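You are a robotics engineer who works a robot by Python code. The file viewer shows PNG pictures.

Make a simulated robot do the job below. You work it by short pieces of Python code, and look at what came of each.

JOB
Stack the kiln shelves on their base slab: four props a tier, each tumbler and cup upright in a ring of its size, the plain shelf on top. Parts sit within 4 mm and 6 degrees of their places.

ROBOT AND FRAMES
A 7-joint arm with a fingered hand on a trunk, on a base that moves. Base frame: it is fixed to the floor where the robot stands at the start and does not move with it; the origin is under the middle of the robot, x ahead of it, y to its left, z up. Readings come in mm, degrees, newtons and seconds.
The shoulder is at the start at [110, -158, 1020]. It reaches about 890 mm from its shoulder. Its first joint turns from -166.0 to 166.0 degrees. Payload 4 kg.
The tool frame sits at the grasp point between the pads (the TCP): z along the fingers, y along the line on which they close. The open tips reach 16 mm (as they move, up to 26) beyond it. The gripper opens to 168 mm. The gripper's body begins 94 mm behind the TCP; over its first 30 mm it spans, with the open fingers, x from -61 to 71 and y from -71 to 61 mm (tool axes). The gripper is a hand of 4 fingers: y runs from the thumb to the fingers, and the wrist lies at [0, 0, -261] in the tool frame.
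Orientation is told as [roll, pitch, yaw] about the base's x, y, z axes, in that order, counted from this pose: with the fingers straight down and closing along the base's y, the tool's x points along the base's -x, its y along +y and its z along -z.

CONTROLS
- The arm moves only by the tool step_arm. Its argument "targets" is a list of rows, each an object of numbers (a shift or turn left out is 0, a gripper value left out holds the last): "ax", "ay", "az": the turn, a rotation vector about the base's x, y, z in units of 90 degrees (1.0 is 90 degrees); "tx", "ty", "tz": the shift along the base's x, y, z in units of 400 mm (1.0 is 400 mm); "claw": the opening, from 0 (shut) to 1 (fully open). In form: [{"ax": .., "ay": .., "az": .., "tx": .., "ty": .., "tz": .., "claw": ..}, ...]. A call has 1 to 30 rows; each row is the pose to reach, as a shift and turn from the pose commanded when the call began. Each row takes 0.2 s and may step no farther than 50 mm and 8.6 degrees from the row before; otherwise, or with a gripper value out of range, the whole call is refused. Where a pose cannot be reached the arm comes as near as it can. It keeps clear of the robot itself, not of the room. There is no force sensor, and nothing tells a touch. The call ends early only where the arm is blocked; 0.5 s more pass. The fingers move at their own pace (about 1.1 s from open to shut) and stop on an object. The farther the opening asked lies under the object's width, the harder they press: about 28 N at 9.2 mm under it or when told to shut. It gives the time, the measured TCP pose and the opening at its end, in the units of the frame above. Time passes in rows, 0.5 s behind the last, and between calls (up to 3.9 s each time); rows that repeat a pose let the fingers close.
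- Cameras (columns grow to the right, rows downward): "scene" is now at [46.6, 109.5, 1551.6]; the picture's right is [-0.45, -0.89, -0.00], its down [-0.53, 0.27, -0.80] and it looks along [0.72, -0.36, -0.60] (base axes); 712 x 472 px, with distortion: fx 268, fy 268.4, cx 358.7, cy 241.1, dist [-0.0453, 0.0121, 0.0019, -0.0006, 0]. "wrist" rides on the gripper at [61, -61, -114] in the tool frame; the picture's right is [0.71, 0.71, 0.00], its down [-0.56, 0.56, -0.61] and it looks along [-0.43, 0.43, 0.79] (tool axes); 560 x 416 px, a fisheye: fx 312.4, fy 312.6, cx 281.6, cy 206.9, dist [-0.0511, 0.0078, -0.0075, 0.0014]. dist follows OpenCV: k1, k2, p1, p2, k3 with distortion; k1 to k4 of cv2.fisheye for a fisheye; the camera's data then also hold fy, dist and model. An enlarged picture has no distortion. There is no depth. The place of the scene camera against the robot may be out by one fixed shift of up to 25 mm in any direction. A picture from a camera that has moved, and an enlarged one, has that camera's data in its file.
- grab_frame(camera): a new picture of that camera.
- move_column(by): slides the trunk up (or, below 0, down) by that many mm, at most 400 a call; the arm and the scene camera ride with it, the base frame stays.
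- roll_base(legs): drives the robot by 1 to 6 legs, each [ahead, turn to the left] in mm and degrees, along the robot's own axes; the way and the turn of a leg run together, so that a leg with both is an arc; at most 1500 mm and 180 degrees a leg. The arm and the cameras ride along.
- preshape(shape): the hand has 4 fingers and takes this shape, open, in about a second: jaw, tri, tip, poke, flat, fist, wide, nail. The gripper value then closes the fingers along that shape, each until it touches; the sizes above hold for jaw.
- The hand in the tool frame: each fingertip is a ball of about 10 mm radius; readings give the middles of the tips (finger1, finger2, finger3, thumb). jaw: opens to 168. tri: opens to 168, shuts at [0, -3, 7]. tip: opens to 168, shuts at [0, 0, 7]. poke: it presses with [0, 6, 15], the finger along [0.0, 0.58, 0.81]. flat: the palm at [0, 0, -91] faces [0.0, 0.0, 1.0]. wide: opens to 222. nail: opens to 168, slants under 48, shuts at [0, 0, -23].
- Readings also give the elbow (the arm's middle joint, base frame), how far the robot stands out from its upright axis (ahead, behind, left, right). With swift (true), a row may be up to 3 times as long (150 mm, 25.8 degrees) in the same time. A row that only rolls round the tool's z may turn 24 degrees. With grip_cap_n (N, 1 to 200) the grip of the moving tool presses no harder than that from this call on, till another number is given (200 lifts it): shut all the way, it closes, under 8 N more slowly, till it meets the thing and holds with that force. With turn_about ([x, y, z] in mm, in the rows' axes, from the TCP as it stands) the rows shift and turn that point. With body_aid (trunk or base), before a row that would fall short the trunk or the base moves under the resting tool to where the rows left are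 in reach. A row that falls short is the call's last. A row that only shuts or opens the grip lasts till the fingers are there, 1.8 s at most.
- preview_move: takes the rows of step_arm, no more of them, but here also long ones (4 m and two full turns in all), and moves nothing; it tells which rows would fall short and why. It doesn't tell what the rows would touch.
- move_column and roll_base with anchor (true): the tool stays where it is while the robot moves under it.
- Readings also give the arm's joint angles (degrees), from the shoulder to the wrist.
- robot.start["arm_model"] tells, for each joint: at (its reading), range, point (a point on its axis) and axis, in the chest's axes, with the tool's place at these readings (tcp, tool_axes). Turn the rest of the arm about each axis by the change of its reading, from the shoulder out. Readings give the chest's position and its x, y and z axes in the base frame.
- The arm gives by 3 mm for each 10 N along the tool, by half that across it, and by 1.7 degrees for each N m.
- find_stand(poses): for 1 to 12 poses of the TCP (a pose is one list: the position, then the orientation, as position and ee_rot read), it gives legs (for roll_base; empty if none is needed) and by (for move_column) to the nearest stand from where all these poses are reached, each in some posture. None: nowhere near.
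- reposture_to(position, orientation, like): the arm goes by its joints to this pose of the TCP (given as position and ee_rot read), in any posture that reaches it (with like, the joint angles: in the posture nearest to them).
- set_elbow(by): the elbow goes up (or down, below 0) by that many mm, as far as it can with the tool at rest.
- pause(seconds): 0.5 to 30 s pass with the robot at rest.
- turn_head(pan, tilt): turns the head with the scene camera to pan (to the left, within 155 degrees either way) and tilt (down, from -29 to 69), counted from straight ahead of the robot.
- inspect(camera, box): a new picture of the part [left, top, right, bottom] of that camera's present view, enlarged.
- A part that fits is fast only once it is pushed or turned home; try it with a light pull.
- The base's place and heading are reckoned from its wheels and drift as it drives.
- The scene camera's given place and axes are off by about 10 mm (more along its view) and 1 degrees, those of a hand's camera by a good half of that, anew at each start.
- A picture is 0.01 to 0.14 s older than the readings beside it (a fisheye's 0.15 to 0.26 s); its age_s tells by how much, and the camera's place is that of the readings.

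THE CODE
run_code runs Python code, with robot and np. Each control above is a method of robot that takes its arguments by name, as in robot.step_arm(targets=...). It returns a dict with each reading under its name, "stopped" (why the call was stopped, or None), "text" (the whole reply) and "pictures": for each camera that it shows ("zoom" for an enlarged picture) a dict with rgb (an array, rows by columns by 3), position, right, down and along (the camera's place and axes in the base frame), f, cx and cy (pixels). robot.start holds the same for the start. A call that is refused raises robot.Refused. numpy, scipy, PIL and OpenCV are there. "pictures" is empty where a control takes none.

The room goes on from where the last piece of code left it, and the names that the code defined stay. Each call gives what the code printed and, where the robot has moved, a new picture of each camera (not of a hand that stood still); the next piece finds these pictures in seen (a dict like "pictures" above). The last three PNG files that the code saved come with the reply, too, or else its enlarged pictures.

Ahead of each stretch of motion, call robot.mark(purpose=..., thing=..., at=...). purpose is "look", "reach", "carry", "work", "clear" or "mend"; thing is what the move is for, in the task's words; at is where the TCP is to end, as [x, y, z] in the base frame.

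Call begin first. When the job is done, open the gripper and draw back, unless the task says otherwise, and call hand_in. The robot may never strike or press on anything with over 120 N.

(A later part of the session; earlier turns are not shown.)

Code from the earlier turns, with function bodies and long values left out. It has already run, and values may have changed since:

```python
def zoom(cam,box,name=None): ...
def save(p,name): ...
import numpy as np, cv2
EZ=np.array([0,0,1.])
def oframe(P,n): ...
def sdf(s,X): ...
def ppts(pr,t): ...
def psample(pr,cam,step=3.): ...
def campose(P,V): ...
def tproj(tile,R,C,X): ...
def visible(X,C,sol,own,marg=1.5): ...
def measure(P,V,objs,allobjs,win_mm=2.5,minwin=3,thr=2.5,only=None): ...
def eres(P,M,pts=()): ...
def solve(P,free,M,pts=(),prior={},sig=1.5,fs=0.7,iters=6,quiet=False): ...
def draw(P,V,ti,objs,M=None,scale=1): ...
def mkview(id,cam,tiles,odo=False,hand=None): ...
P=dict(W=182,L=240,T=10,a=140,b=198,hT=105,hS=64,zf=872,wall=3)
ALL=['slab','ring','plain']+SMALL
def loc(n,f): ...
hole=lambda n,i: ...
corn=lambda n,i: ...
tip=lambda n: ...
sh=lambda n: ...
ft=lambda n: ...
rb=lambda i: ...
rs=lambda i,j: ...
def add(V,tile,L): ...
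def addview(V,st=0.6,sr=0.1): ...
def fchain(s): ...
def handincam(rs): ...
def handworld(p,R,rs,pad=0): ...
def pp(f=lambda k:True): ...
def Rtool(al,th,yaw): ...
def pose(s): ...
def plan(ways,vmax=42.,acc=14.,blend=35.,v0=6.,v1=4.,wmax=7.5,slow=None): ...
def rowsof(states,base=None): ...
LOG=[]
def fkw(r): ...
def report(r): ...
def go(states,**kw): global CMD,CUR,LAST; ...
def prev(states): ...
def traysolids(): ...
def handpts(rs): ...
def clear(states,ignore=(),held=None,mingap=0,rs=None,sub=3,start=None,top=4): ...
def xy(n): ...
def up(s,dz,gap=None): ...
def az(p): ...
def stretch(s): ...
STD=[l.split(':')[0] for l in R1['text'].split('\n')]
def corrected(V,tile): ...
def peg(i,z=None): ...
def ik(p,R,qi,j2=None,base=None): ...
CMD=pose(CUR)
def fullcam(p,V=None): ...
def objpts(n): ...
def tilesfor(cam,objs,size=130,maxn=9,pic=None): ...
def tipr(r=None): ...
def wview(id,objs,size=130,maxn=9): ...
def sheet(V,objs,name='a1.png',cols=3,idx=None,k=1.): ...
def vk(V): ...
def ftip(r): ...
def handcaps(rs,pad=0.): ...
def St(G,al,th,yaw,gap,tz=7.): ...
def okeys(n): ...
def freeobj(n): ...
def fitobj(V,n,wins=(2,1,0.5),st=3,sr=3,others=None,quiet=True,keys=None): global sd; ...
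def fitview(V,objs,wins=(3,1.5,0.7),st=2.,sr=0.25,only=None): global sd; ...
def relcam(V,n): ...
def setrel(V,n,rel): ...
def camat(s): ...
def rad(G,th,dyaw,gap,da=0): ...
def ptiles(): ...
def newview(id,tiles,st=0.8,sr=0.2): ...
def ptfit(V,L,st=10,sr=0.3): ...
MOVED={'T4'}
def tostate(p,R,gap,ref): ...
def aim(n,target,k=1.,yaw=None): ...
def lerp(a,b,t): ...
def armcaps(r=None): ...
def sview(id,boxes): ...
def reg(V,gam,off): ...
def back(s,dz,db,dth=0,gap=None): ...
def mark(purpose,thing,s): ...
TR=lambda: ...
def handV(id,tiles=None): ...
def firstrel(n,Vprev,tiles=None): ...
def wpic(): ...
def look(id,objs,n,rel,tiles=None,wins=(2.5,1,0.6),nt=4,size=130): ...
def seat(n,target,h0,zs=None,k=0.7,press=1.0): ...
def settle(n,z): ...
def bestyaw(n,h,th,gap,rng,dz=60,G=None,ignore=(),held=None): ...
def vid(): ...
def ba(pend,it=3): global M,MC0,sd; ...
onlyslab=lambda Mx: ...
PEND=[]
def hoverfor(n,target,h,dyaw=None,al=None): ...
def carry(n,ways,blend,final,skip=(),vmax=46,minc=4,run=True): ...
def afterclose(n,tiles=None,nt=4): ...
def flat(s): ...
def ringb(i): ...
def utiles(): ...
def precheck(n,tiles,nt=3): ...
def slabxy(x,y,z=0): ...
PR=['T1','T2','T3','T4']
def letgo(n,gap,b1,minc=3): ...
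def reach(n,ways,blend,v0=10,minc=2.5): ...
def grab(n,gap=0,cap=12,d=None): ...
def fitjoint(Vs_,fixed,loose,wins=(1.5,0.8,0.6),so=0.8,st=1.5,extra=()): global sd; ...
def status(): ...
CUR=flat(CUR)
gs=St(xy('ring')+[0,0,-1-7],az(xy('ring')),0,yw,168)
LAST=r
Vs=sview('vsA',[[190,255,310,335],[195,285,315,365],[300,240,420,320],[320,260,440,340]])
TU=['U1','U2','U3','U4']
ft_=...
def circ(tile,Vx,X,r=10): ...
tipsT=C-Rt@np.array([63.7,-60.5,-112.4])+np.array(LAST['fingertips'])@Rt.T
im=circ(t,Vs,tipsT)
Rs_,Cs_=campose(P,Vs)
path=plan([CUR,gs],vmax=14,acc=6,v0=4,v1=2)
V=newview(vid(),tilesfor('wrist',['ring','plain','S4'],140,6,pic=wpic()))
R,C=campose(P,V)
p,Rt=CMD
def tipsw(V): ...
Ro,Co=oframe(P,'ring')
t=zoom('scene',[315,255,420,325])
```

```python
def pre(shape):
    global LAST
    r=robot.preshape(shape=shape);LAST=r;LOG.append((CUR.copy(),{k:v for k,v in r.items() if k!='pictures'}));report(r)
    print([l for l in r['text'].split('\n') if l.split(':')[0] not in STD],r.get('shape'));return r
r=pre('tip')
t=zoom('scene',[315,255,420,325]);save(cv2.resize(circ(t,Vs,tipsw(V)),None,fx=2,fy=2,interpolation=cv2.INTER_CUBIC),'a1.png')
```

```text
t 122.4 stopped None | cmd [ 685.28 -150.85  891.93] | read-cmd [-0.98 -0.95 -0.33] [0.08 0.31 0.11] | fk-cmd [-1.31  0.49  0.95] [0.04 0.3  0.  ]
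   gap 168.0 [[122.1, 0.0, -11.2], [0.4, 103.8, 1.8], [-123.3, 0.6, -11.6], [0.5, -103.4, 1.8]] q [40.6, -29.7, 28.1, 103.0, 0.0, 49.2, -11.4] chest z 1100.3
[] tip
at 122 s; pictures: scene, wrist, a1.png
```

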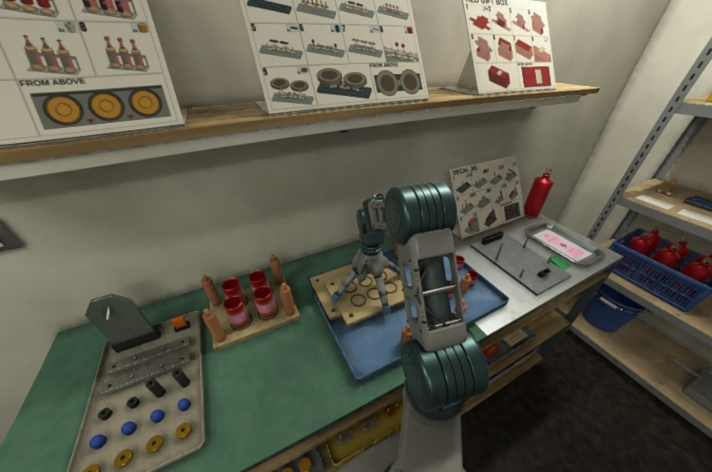

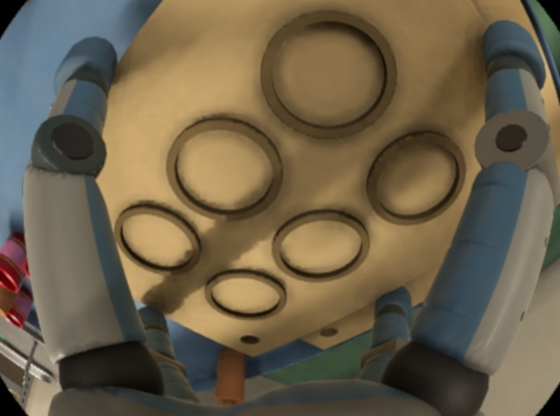

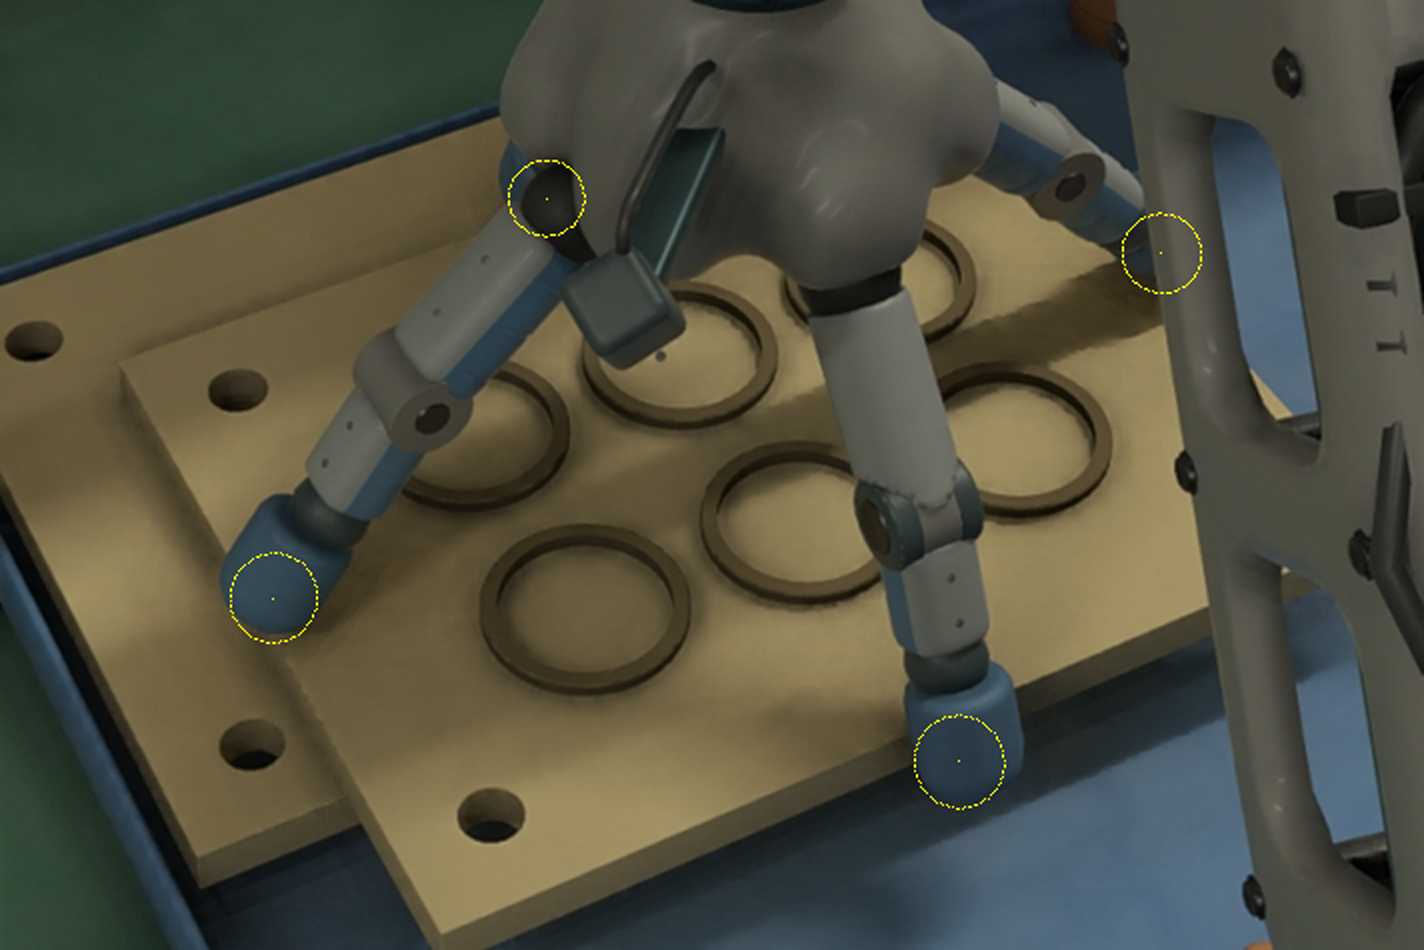

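```python
r=go([up(CUR,0,0)],grip_cap_n=30)
MOVED.add('ring');P['ring.rx']=0.;P['ring.ry']=0.
def rtiles(): return [zoom('wrist',b) for b in ([255,0,405,150],[150,100,300,250],[340,110,480,250],[255,180,395,320],[95,180,235,320],[195,250,345,400])]
V=newview(vid(),rtiles()+[zoom('wrist',[0,220,110,330])]);V['M']=fitview(V,TR(),wins=(2,1,0.6),st=1.0,sr=0.2)
RK=['ring.'+a for a in('x','y','z','rx','ry','yaw')];old={k:P[k] for k in RK}
fitobj(V,'ring',keys=RK,wins=(2,1,0.6));print({k:round(P[k]-old[k],2) for k in RK});REL=relcam(V,'ring')
Ro,Co=oframe(P,'ring');print('tips in shelf frame',(tipsw(V)-Co)@Ro)
t=zoom('scene',[315,255,420,325]);save(cv2.resize(circ(t,Vs,tipsw(V)),None,fx=2,fy=2,interpolation=cv2.INTER_CUBIC),'a1.png');sheet(V,ALL,'a2.png',k=0.8)
```

```text
t 123.4 stopped None | cmd [ 685.28 -150.85  891.93] | read-cmd [-1.88  0.75  2.37] [-0.01  0.2   0.01] | fk-cmd [-1.78  0.22  2.46] [0.03 0.26 0.1 ]
   gap 167.9 [[114.7, -1.0, -6.0], [-0.1, 102.2, 1.9], [-115.3, -0.1, -5.9], [-0.8, -99.8, 2.5]] q [40.6, -29.8, 27.9, 103.0, 0.0, 49.4, -11.4] chest z 1100.0
   NOTE ["joints allow a turn about the tool's z of: [190.0, -160.0]"]
n 189 median|r| 0.32 >1.5px 0.15
   vw48.tx -0.42±0.61, vw48.ty -0.61±0.25, vw48.tz -0.39±0.34, vw48.rx -0.02±0.06, vw48.ry 0.08±0.07, vw48.rz -0.00±0.08
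n 548 median|r| 0.5 >1.5px 0.19
   ring.x 684.83±0.04, ring.y -150.27±0.04, ring.z 893.14±0.06, ring.rx 0.13±0.04, ring.ry 0.07±0.06, ring.yaw 3.38±0.03
{'ring.x': 0.05, 'ring.y': -0.02, 'ring.z': 0.21, 'ring.rx': 0.13, 'ring.ry': 0.07, 'ring.yaw': -0.01}
tips in shelf frame [[  -2.08  114.9     5.35]
 [ 101.15    0.1    -2.16]
 [  -1.14 -115.1     5.79]
 [-100.85   -0.64   -2.99]]
at 123 s; pictures: scene, wrist, a1.png, a2.png
```

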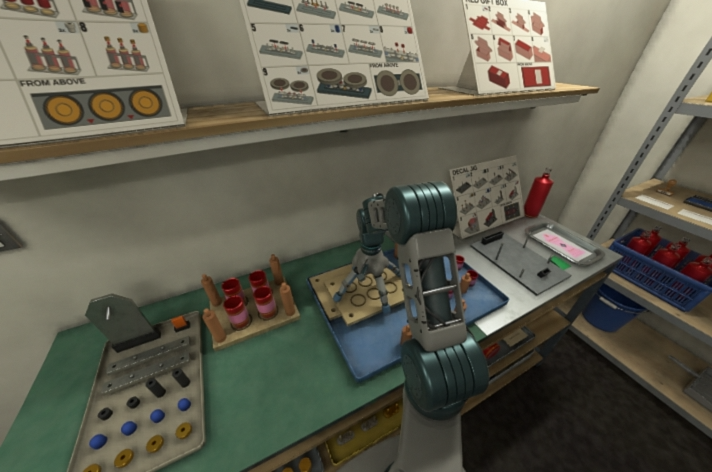

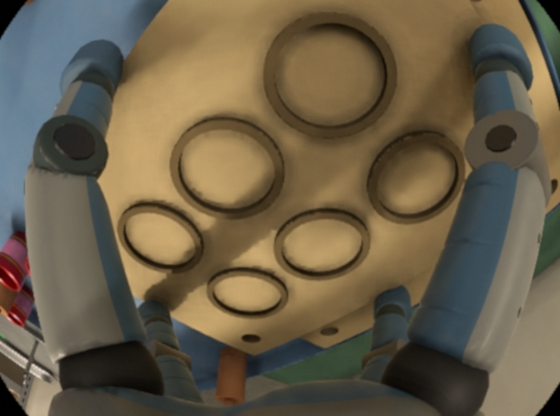

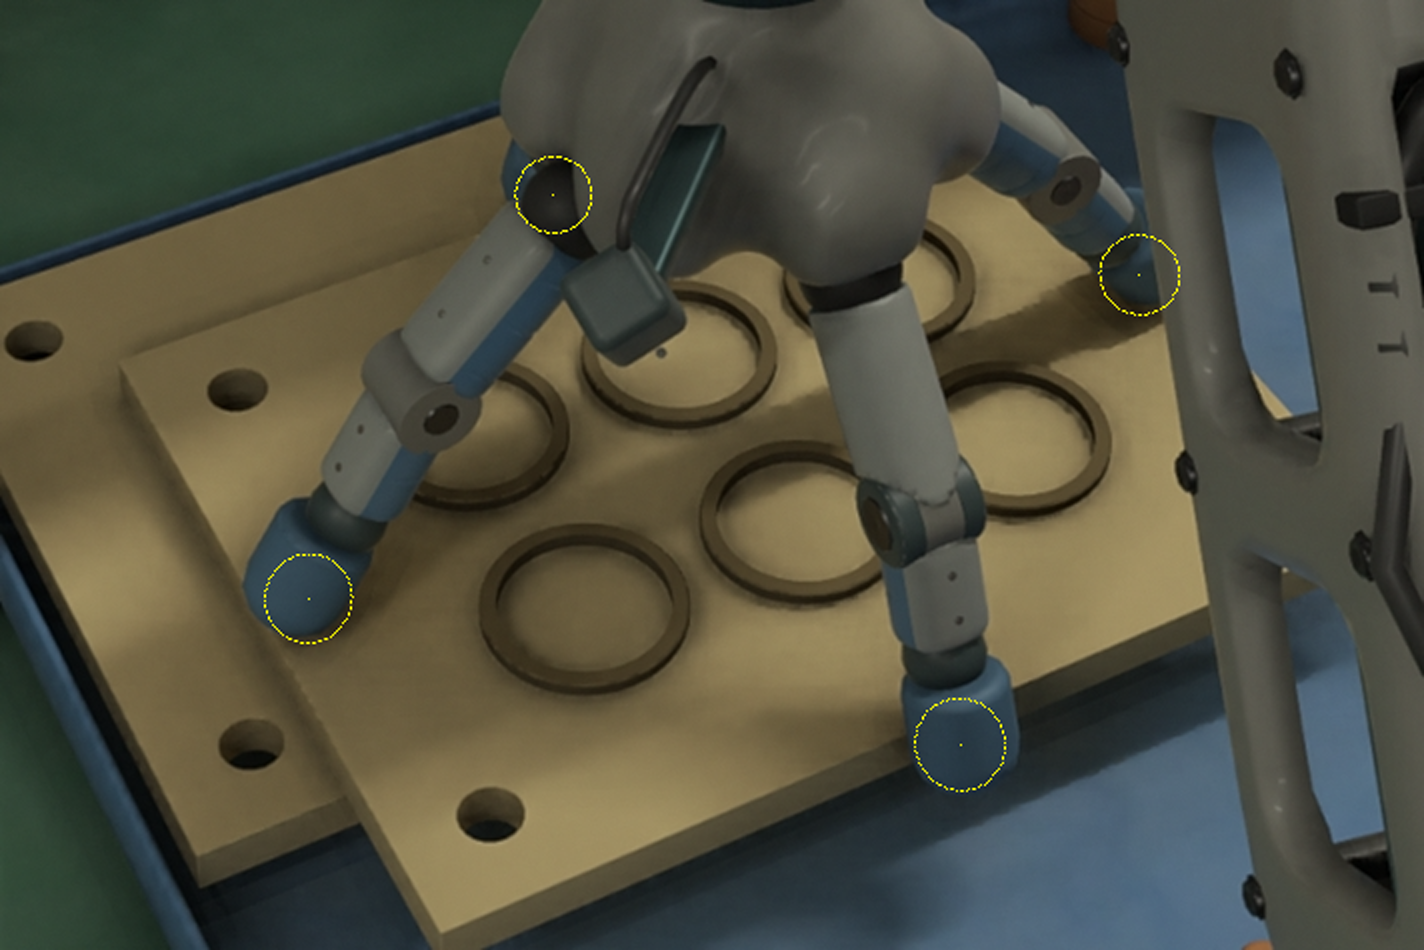

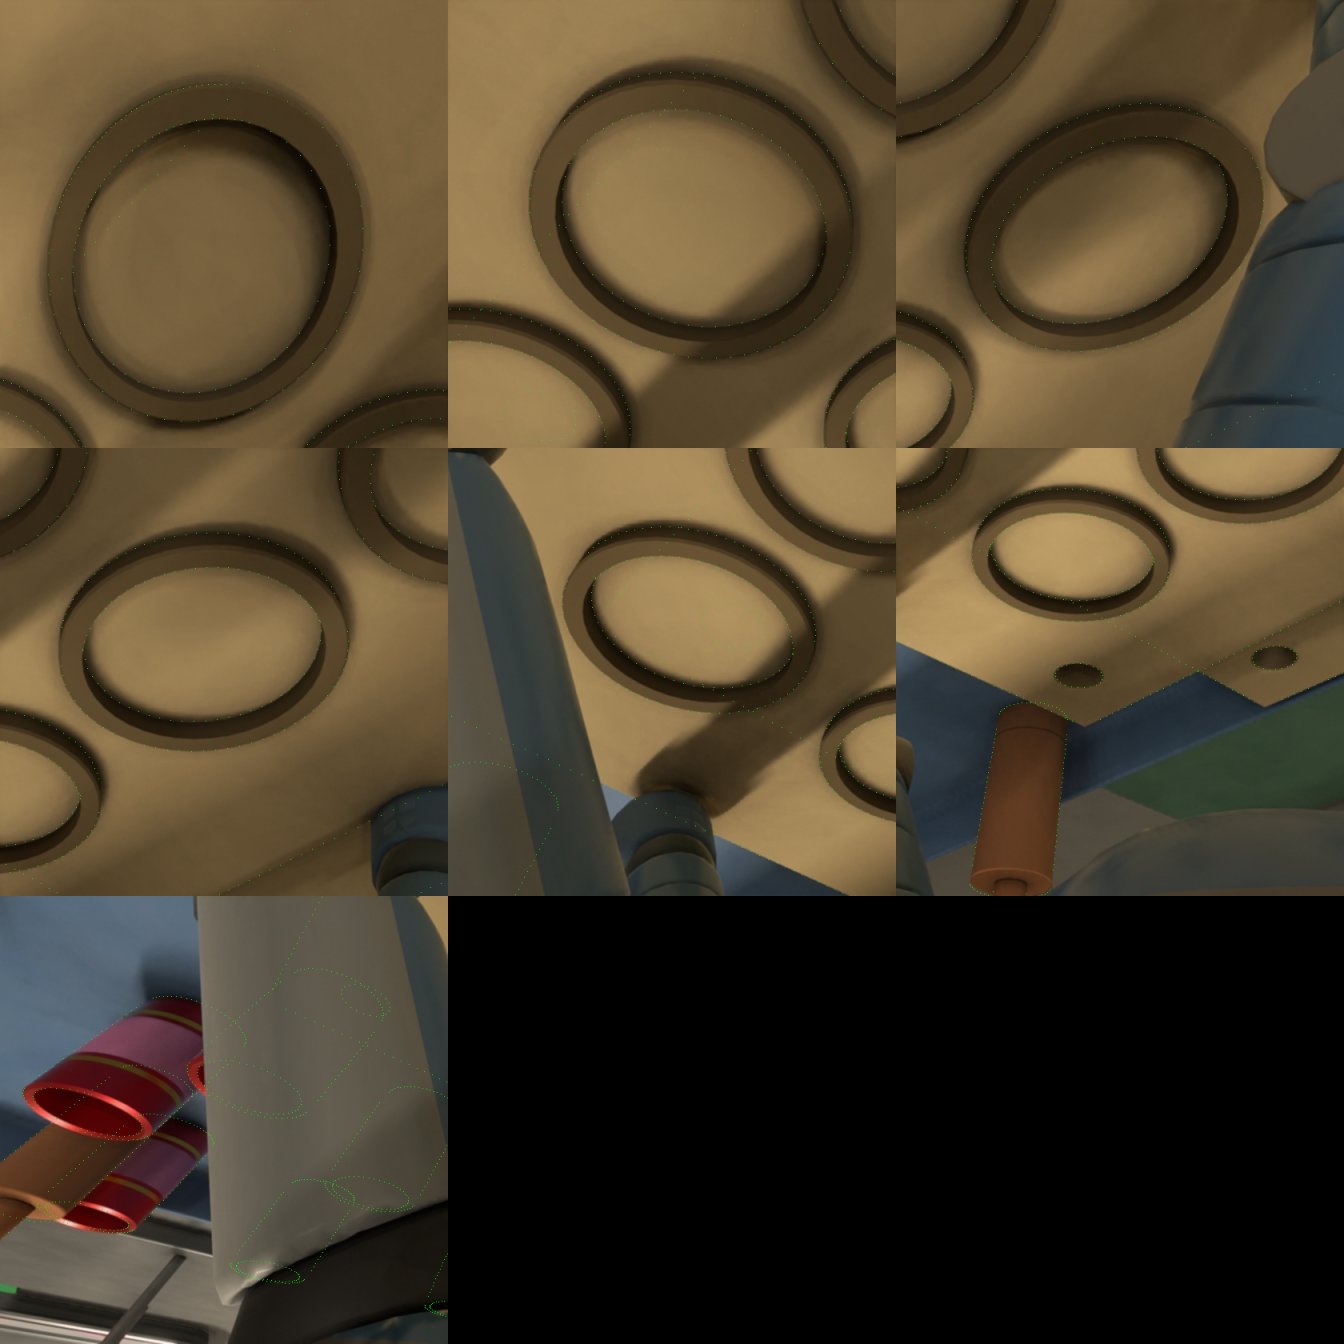

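```python
r=go([up(CUR,0,157)],grip_cap_n=30)
def shelfview(n='ring',tiles=None,st=1.0):
    V=newview(vid(),(tiles or rtiles)()+[zoom('wrist',[0,220,110,330])]);V['M']=fitview(V,TR(),wins=(2,1,0.6),st=st,sr=0.2)
    return V
V=shelfview();fitobj(V,'ring',keys=RK,wins=(2,1,0.6));REL=relcam(V,'ring')
Ro,Co=oframe(P,'ring');print('tips in shelf frame',(tipsw(V)-Co)@Ro)
t=zoom('scene',[315,255,420,325]);save(cv2.resize(circ(t,Vs,tipsw(V)),None,fx=2,fy=2,interpolation=cv2.INTER_CUBIC),'a1.png')
```

```text
t 123.8 stopped None | cmd [ 685.28 -150.85  891.93] | read-cmd [-1.88  1.25  2.67] [0.09 0.21 0.01] | fk-cmd [-2.09 -0.27  3.48] [0.08 0.14 0.07]
   gap 167.9 [[114.3, 0.4, -4.8], [-0.1, 102.2, 1.9], [-114.9, -0.3, -5.5], [-0.8, -99.8, 2.5]] q [40.7, -29.8, 27.7, 103.1, -0.1, 49.4, -11.4] chest z 1100.0
   NOTE ["joints allow a turn about the tool's z of: [190.0, -160.0]"]
n 184 median|r| 0.26 >1.5px 0.18
   vw49.tx -0.36±0.61, vw49.ty -0.18±0.25, vw49.tz -0.48±0.36, vw49.rx 0.02±0.06, vw49.ry 0.08±0.07, vw49.rz 0.06±0.08
n 540 median|r| 0.45 >1.5px 0.18
   ring.x 685.09±0.04, ring.y -150.27±0.04, ring.z 892.88±0.06, ring.rx 0.03±0.04, ring.ry 0.06±0.05, ring.yaw 3.32±0.03
tips in shelf frame [[  -1.35  114.75    5.1 ]
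 [ 100.59    0.46   -1.41]
 [  -1.78 -114.45    5.96]
 [-101.41   -0.48   -2.23]]
at 124 s; pictures: scene, wrist, a1.png
```

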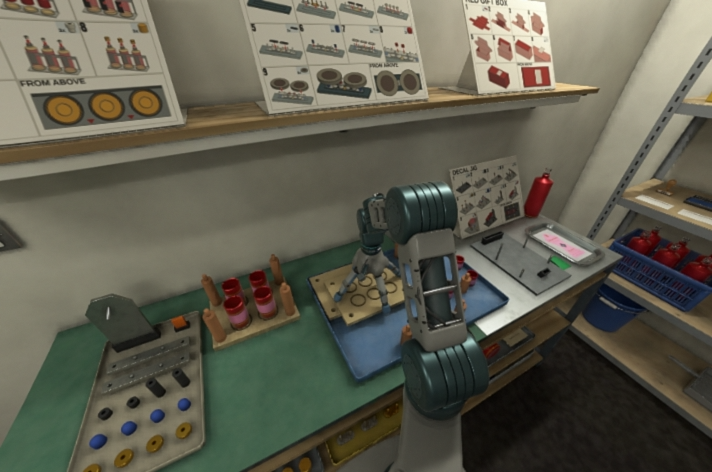

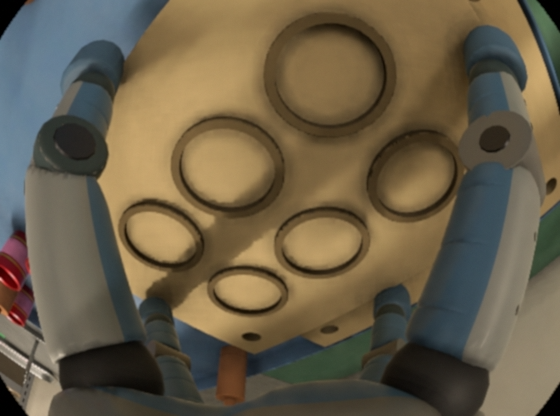

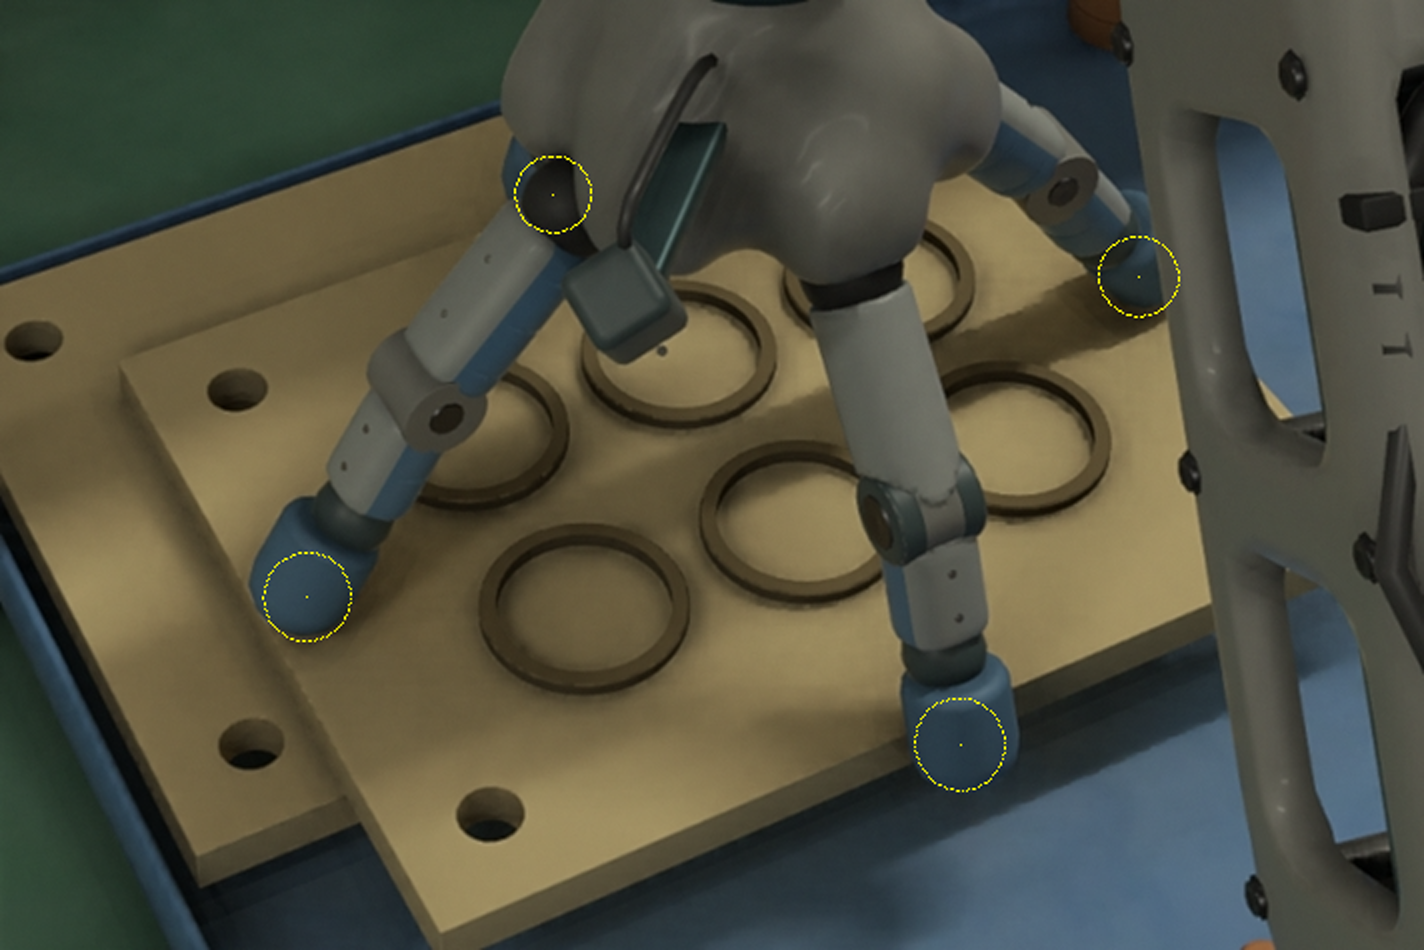

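```python
robot.mark(purpose='mend',thing='ringed shelf',at=CMD[0].round(1).tolist())
r=go([up(CUR,0,168)]*2)
V=shelfview();fitobj(V,'ring',keys=RK,wins=(2,1,0.6));REL=relcam(V,'ring')
Ro,Co=oframe(P,'ring');print('tips in shelf frame',(tipsw(V)-Co)@Ro)
t=zoom('scene',[315,255,420,325]);save(cv2.resize(circ(t,Vs,tipsw(V)),None,fx=2,fy=2,interpolation=cv2.INTER_CUBIC),'a1.png')
```

```text
t 124.8 stopped None | cmd [ 685.28 -150.85  891.93] | read-cmd [ 0.02 -0.95  1.97] [-0.01  0.1   0.01] | fk-cmd [-0.69 -0.72  2.44] [-0.01 -0.02  0.01]
   gap 168.0 [[116.7, -0.1, -6.4], [0.2, 103.1, 1.7], [-115.9, 0.5, -6.3], [-0.4, -103.1, 2.3]] q [40.7, -29.8, 27.8, 103.1, 0.0, 49.1, -11.4] chest z 1099.9
   NOTE ["joints allow a turn about the tool's z of: [190.0, -160.0]"]
n 174 median|r| 0.31 >1.5px 0.16
   vw50.tx -0.86±0.64, vw50.ty 1.32±0.25, vw50.tz -0.72±0.35, vw50.rx 0.00±0.06, vw50.ry -0.00±0.08, vw50.rz -0.08±0.09
n 547 median|r| 0.52 >1.5px 0.18
   ring.x 685.24±0.04, ring.y -150.37±0.04, ring.z 893.02±0.06, ring.rx 0.07±0.04, ring.ry 0.14±0.05, ring.yaw 3.31±0.03
tips in shelf frame [[  -1.16  117.01    5.55]
 [ 102.22    0.64   -2.14]
 [  -0.24 -115.59    5.77]
 [-103.98   -0.25   -3.24]]
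at 125 s; pictures: scene, wrist, a1.png
```

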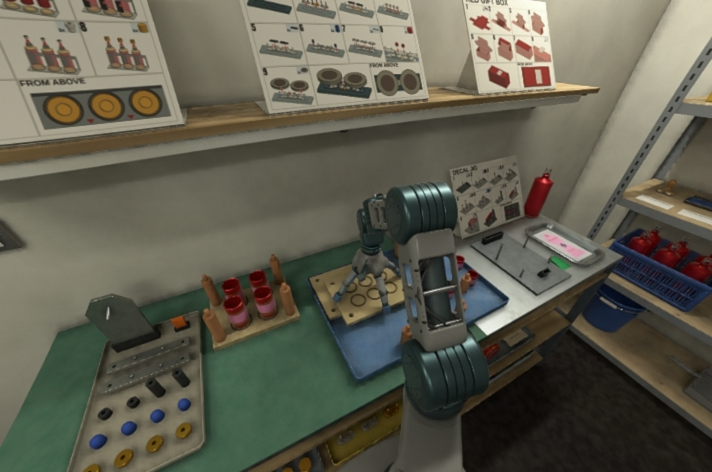

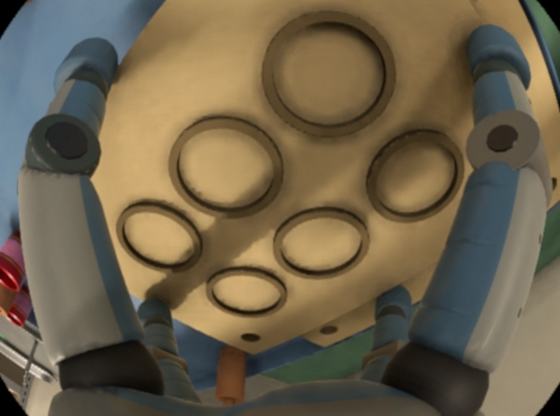

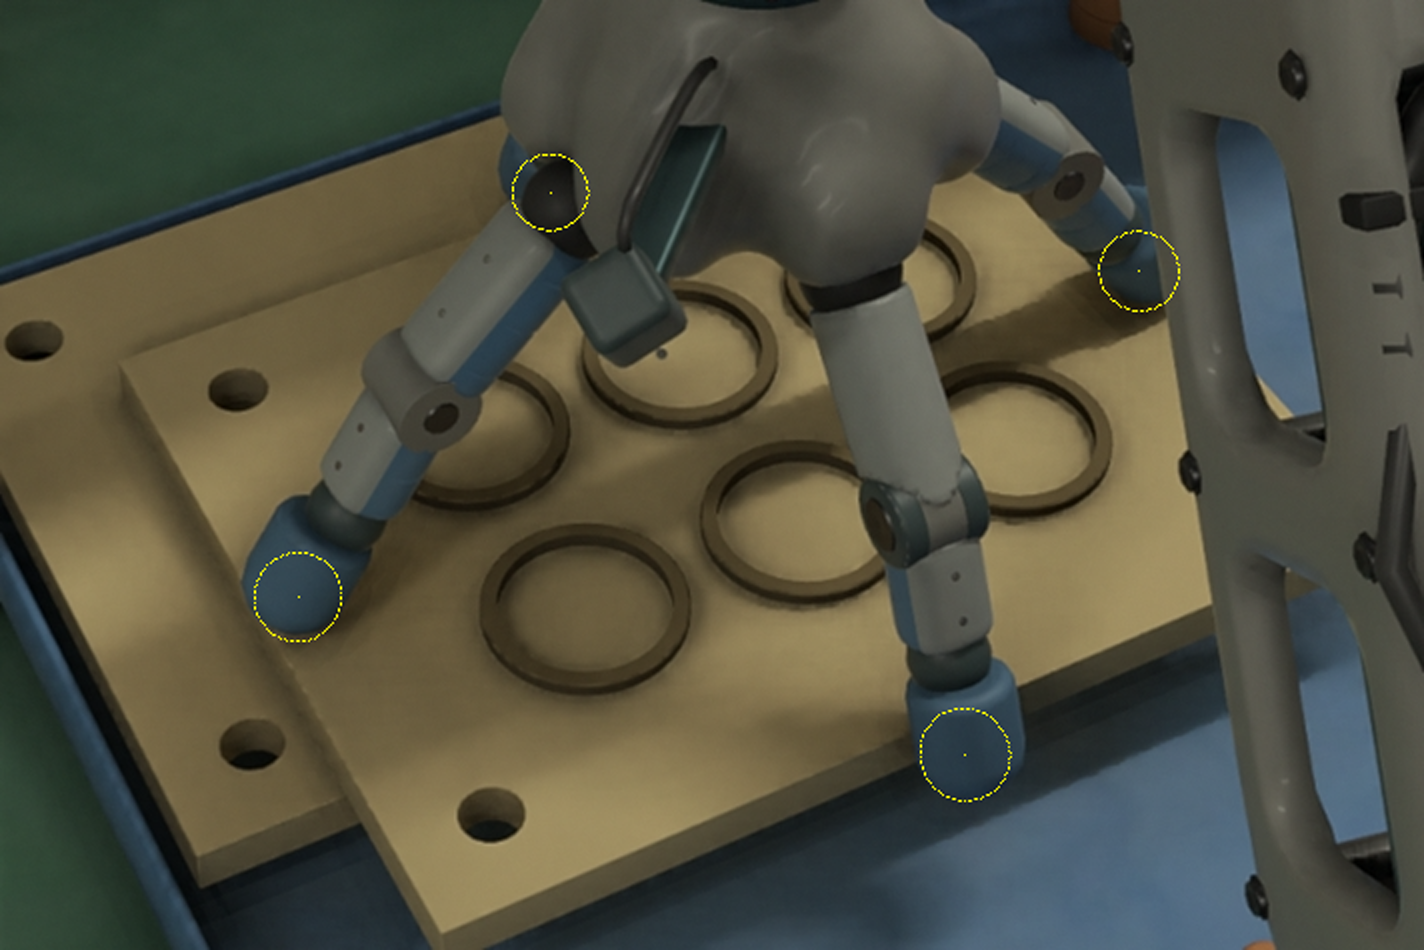

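```python
s0=CUR.copy()
r=go([up(s0,3),up(s0,6),up(s0,8),up(s0,8),up(s0,8)])
V=shelfview();fitobj(V,'ring',keys=RK,wins=(3,1.5,0.6));REL=relcam(V,'ring')
Ro,Co=oframe(P,'ring');print('tips in shelf frame',(tipsw(V)-Co)@Ro)
t=zoom('scene',[315,255,420,325]);save(cv2.resize(circ(t,Vs,tipsw(V)),None,fx=2,fy=2,interpolation=cv2.INTER_CUBIC),'a1.png');sheet(V,ALL,'a2.png',k=0.6)
```

```text
t 126.3 stopped None | cmd [ 685.28 -150.85  899.93] | read-cmd [-0.88  1.55  1.87] [0.08 0.41 0.11] | fk-cmd [0.39 1.04 1.93] [0.04 0.29 0.1 ]
   gap 166.2 [[113.9, 0.1, -5.8], [0.7, 100.8, 3.4], [-114.3, 0.6, -5.1], [0.4, -99.0, 4.0]] q [40.4, -29.6, 27.1, 102.4, 0.0, 50.8, -11.4] chest z 1099.8
   NOTE ["joints allow a turn about the tool's z of: [190.0, -160.0]"]
n 194 median|r| 0.32 >1.5px 0.18
   vw51.tx -0.56±0.60, vw51.ty -0.05±0.26, vw51.tz -0.10±0.37, vw51.rx -0.04±0.07, vw51.ry -0.02±0.07, vw51.rz -0.04±0.08
n 560 median|r| 0.48 >1.5px 0.16
   ring.x 685.08±0.04, ring.y -150.29±0.04, ring.z 892.85±0.07, ring.rx 0.03±0.04, ring.ry 0.06±0.05, ring.yaw 3.33±0.03
tips in shelf frame [[  -0.14  114.52   13.12]
 [ 100.68    1.41    4.1 ]
 [   0.59 -113.68   12.57]
 [ -99.12    0.91    3.3 ]]
at 126 s; pictures: scene, wrist, a1.png, a2.png
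```

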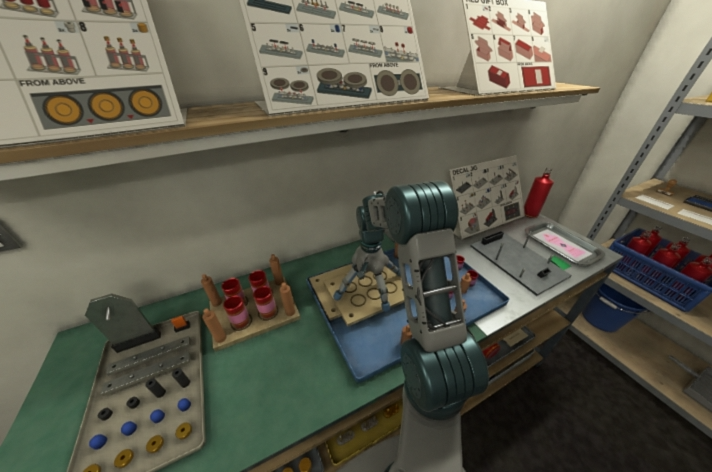

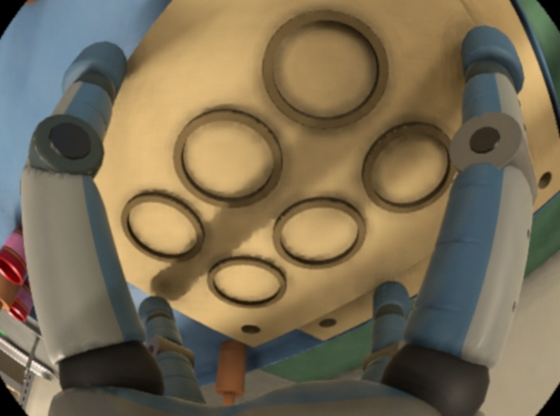

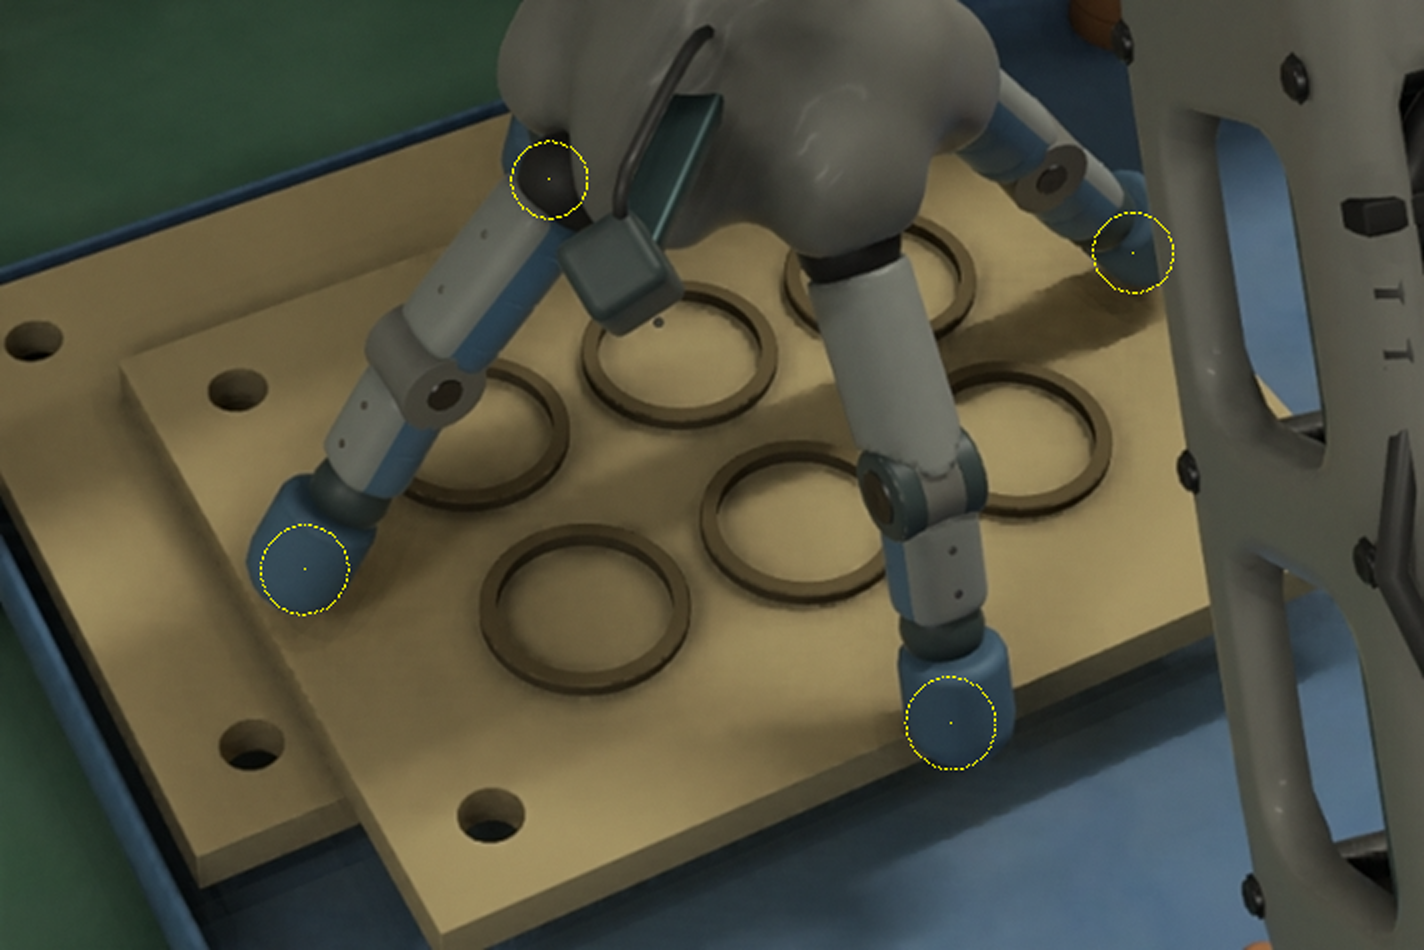

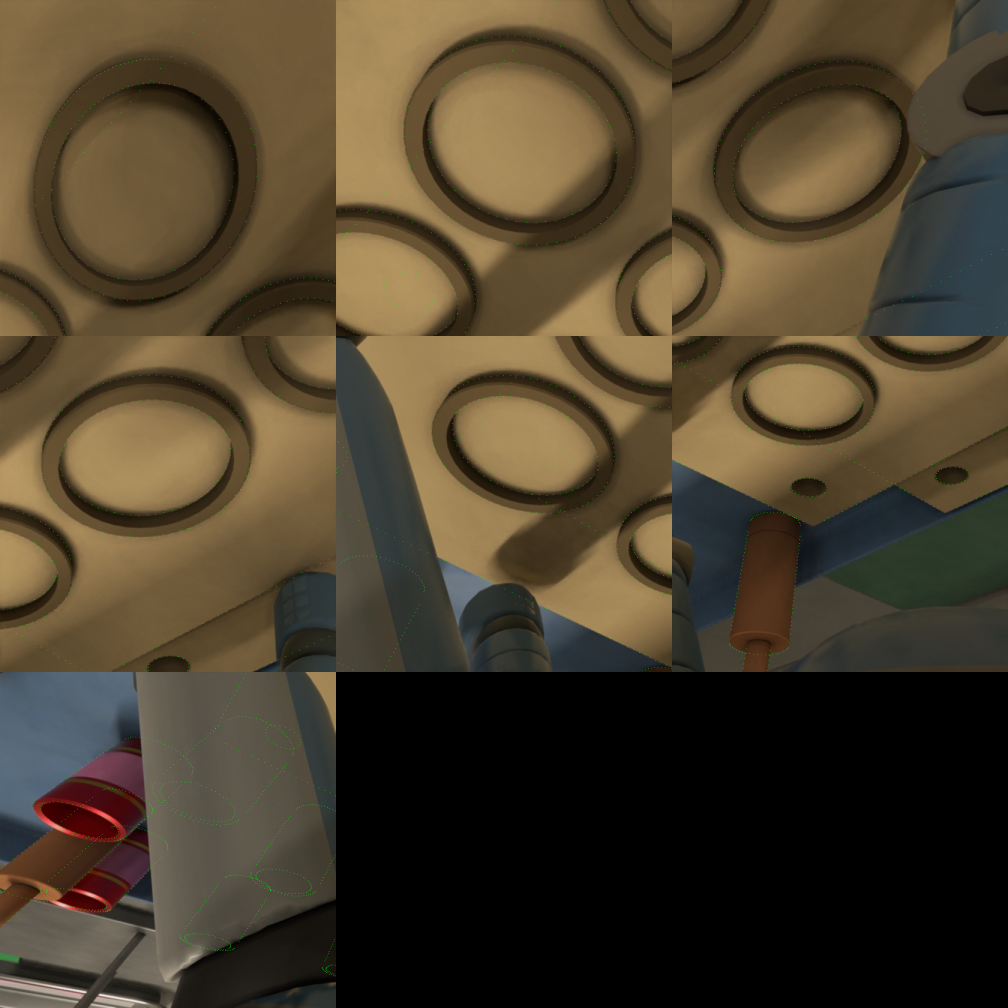

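```python
robot.mark(purpose='mend',thing='ringed shelf',at=pose(s0)[0].round(1).tolist())
pre('wide')
s1_=up(s0,-0.5,168);s1_[:2]+=[0.3,0]
go([up(s1_,4),up(s1_,1),s1_,s1_])
V=shelfview();fitobj(V,'ring',keys=RK,wins=(2,1,0.6));Ro,Co=oframe(P,'ring');print('tips in shelf frame',(tipsw(V)-Co)@Ro)
pre('tip')
V=shelfview();fitobj(V,'ring',keys=RK,wins=(2,1,0.6));Ro,Co=oframe(P,'ring');print('tips in shelf frame',(tipsw(V)-Co)@Ro)
r=go([up(CUR,0,158)],grip_cap_n=30)
V=shelfview();fitobj(V,'ring',keys=RK,wins=(2,1,0.6));REL=relcam(V,'ring');Ro,Co=oframe(P,'ring');print('tips in shelf frame',(tipsw(V)-Co)@Ro)
t=zoom('scene',[315,255,420,325]);save(cv2.resize(circ(t,Vs,tipsw(V)),None,fx=2,fy=2,interpolation=cv2.INTER_CUBIC),'a1.png')
```

```text
t 127.2 stopped None | cmd [ 685.28 -150.85  899.93] | read-cmd [0.82 0.75 0.27] [0.1  0.01 0.11] | fk-cmd [1.01 0.49 0.16] [0.07 0.11 0.09]
   gap 221.0 [[120.6, -0.3, -11.1], [0.0, 120.8, -11.2], [-119.2, 0.0, -9.8], [-0.5, -121.0, -10.8]] q [40.5, -29.6, 27.2, 102.6, -0.1, 50.3, -11.4] chest z 1099.8
[] wide
t 128.1 stopped None | cmd [ 685.58 -150.85  891.43] | read-cmd [-0.68  0.45  0.57] [0.09 0.11 0.11] | fk-cmd [0.56 0.4  0.09] [0.07 0.11 0.18]
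   gap 221.8 [[120.6, -0.3, -11.1], [0.0, 120.8, -11.2], [-121.1, 0.2, -11.8], [-0.5, -121.0, -10.8]] q [40.5, -29.6, 28.2, 103.0, -0.1, 48.9, -11.5] chest z 1099.8
   NOTE ["joints allow a turn about the tool's z of: [190.0, -160.0]"]
n 138 median|r| 0.4 >1.5px 0.15
   vw52.tx -0.20±0.75, vw52.ty -1.06±0.36, vw52.tz 0.03±0.57, vw52.rx -0.04±0.08, vw52.ry -0.04±0.10, vw52.rz -0.10±0.10
n 572 median|r| 0.48 >1.5px 0.18
   ring.x 685.34±0.04, ring.y -150.05±0.04, ring.z 892.53±0.05, ring.rx 0.06±0.04, ring.ry -0.07±0.05, ring.yaw 3.26±0.03
tips in shelf frame [[  -0.42  120.25    9.12]
 [ 120.96   -0.06    9.2 ]
 [   0.65 -121.44   10.08]
 [-120.84   -1.13    9.1 ]]
t 129.0 stopped None | cmd [ 685.58 -150.85  891.43] | read-cmd [-1.98  0.25  1.17] [-0.02  0.3   0.21] | fk-cmd [-0.25 -0.54  1.96] [0.03 0.29 0.  ]
   gap 167.8 [[124.3, 0.3, -12.9], [0.1, 104.3, 2.5], [-123.6, 0.5, -12.6], [0.2, -102.3, 1.8]] q [40.5, -29.5, 28.1, 102.8, 0.0, 49.4, -11.5] chest z 1099.9
[] tip
n 170 median|r| 0.34 >1.5px 0.18
   vw53.tx 0.09±0.66, vw53.ty 0.12±0.26, vw53.tz -0.54±0.42, vw53.rx 0.13±0.07, vw53.ry -0.00±0.08, vw53.rz 0.08±0.09
n 558 median|r| 0.53 >1.5px 0.18
   ring.x 684.17±0.04, ring.y -150.13±0.04, ring.z 893.93±0.06, ring.rx 0.12±0.04, ring.ry 0.28±0.05, ring.yaw 3.48±0.03
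tips in shelf frame [[   0.54  123.84   10.49]
 [ 104.41   -0.57   -4.12]
 [   0.34 -124.06   10.78]
 [-102.19   -0.13   -4.41]]
t 130.0 stopped None | cmd [ 685.58 -150.85  891.43] | read-cmd [-0.38 -0.25  3.07] [-0.12  0.29  0.11] | fk-cmd [-1.   -0.86  3.65] [-0.04  0.27 -0.07]
   gap 167.8 [[115.5, -0.1, -4.7], [-0.1, 102.0, 2.0], [-114.8, 0.2, -5.5], [-0.2, -100.3, 3.7]] q [40.5, -29.5, 27.9, 102.8, 0.1, 49.6, -11.5] chest z 1099.9
   NOTE ["joints allow a turn about the tool's z of: [190.0, -160.0]"]
n 185 median|r| 0.34 >1.5px 0.16
   vw54.tx -0.36±0.62, vw54.ty -0.33±0.25, vw54.tz -0.71±0.35, vw54.rx -0.02±0.06, vw54.ry 0.13±0.07, vw54.rz 0.01±0.08
n 549 median|r| 0.49 >1.5px 0.18
   ring.x 684.85±0.04, ring.y -150.28±0.04, ring.z 893.06±0.06, ring.rx 0.09±0.04, ring.ry 0.05±0.06, ring.yaw 3.39±0.03
tips in shelf frame [[  -0.84  115.26    4.89]
 [ 101.27   -0.35   -1.53]
 [  -0.52 -115.04    6.08]
 [-101.02   -0.46   -3.4 ]]
at 130 s; pictures: scene, wrist, a1.png
```

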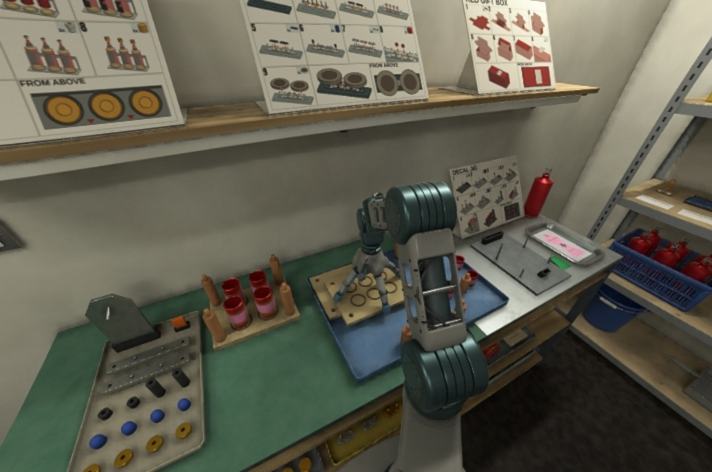

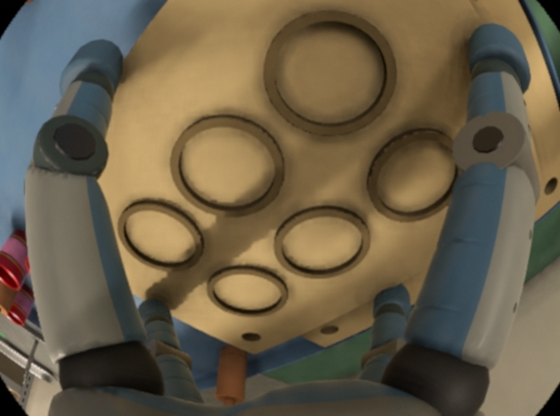

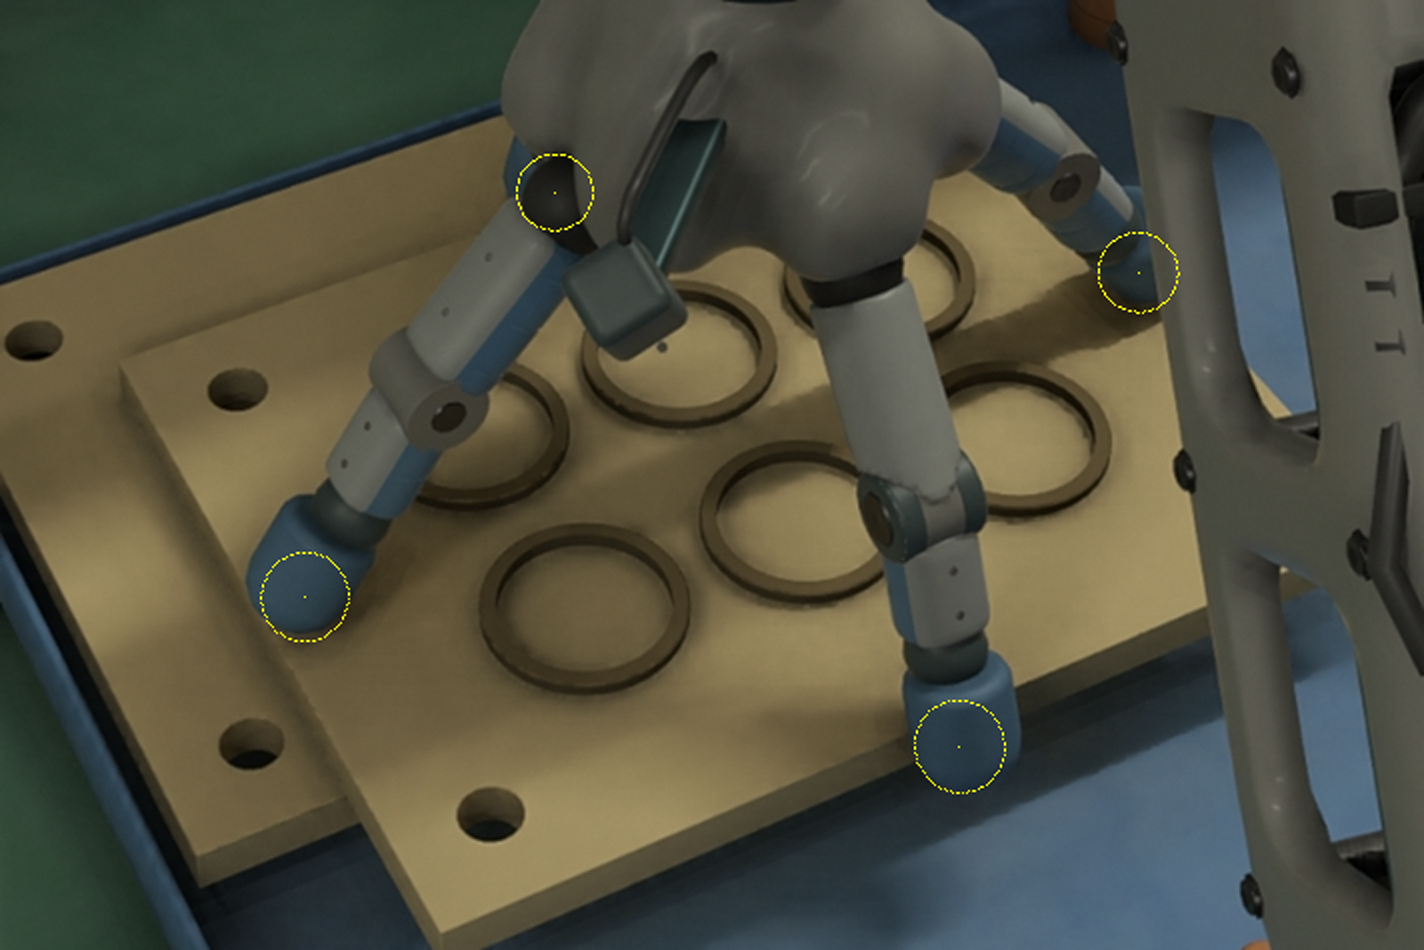

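```python
s0=CUR.copy()
r=go([up(s0,4),up(s0,8),up(s0,12),up(s0,14),up(s0,14),up(s0,14)])
V=shelfview()
Pk=dict(P);best=None
for dz in(0,4,8):
    P.update(Pk);P['ring.z']+=dz
    Mo=fitobj(V,'ring',keys=RK,wins=(2.5,1.5,0.6));sc=(np.abs(eres(P,Mo))<1).sum()
    if best is None or sc>best[0]: best=(sc,dict(P))
P.update(best[1]);REL=relcam(V,'ring');Ro,Co=oframe(P,'ring');print(best[0],[round(P[k],2) for k in RK],'tips in shelf frame',(tipsw(V)-Co)@Ro)
t=zoom('scene',[315,255,420,325]);save(cv2.resize(circ(t,Vs,tipsw(V)),None,fx=2,fy=2,interpolation=cv2.INTER_CUBIC),'a1.png')
```

```text
t 131.7 stopped None | cmd [ 685.58 -150.85  905.43] | read-cmd [ 0.12 -0.45  4.27] [ 0.02 -0.4   0.21] | fk-cmd [ 0.66 -0.44  3.36] [ 0.05 -0.43  0.05]
   gap 154.5 [[103.3, -0.3, 1.8], [0.6, 78.7, 9.2], [-101.6, 0.1, 2.1], [-0.2, -83.5, 8.2]] q [40.5, -29.4, 25.9, 102.7, -0.2, 51.0, -11.5] chest z 1099.6
   NOTE ["joints allow a turn about the tool's z of: [190.0, -160.0]"]
n 148 median|r| 0.43 >1.5px 0.16
   vw55.tx -0.29±0.75, vw55.ty 0.03±0.32, vw55.tz 0.80±0.64, vw55.rx -0.13±0.09, vw55.ry -0.14±0.11, vw55.rz -0.02±0.10
n 556 median|r| 0.46 >1.5px 0.18
   ring.x 685.02±0.04, ring.y -150.37±0.04, ring.z 891.96±0.07, ring.rx 0.12±0.05, ring.ry 0.32±0.06, ring.yaw 3.40±0.03
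n 412 median|r| 0.89 >1.5px 0.31
   ring.x 684.83±0.05, ring.y -150.49±0.05, ring.z 895.53±0.10, ring.rx 0.12±0.09, ring.ry -0.47±0.11, ring.yaw 3.45±0.05
n 221 median|r| 1.16 >1.5px 0.42
   ring.x 684.27±0.07, ring.y -150.36±0.09, ring.z 900.61±0.15, ring.rx -0.64±0.13, ring.ry -0.21±0.14, ring.yaw 3.17±0.07
394 [685.02, -150.37, 891.96, 0.12, 0.32, 3.4] tips in shelf frame [[  -2.06  102.9    14.14]
 [  76.95    0.17    7.41]
 [  -1.71 -102.     14.33]
 [ -85.25   -0.59    7.54]]
at 132 s; pictures: scene, wrist, a1.png
```

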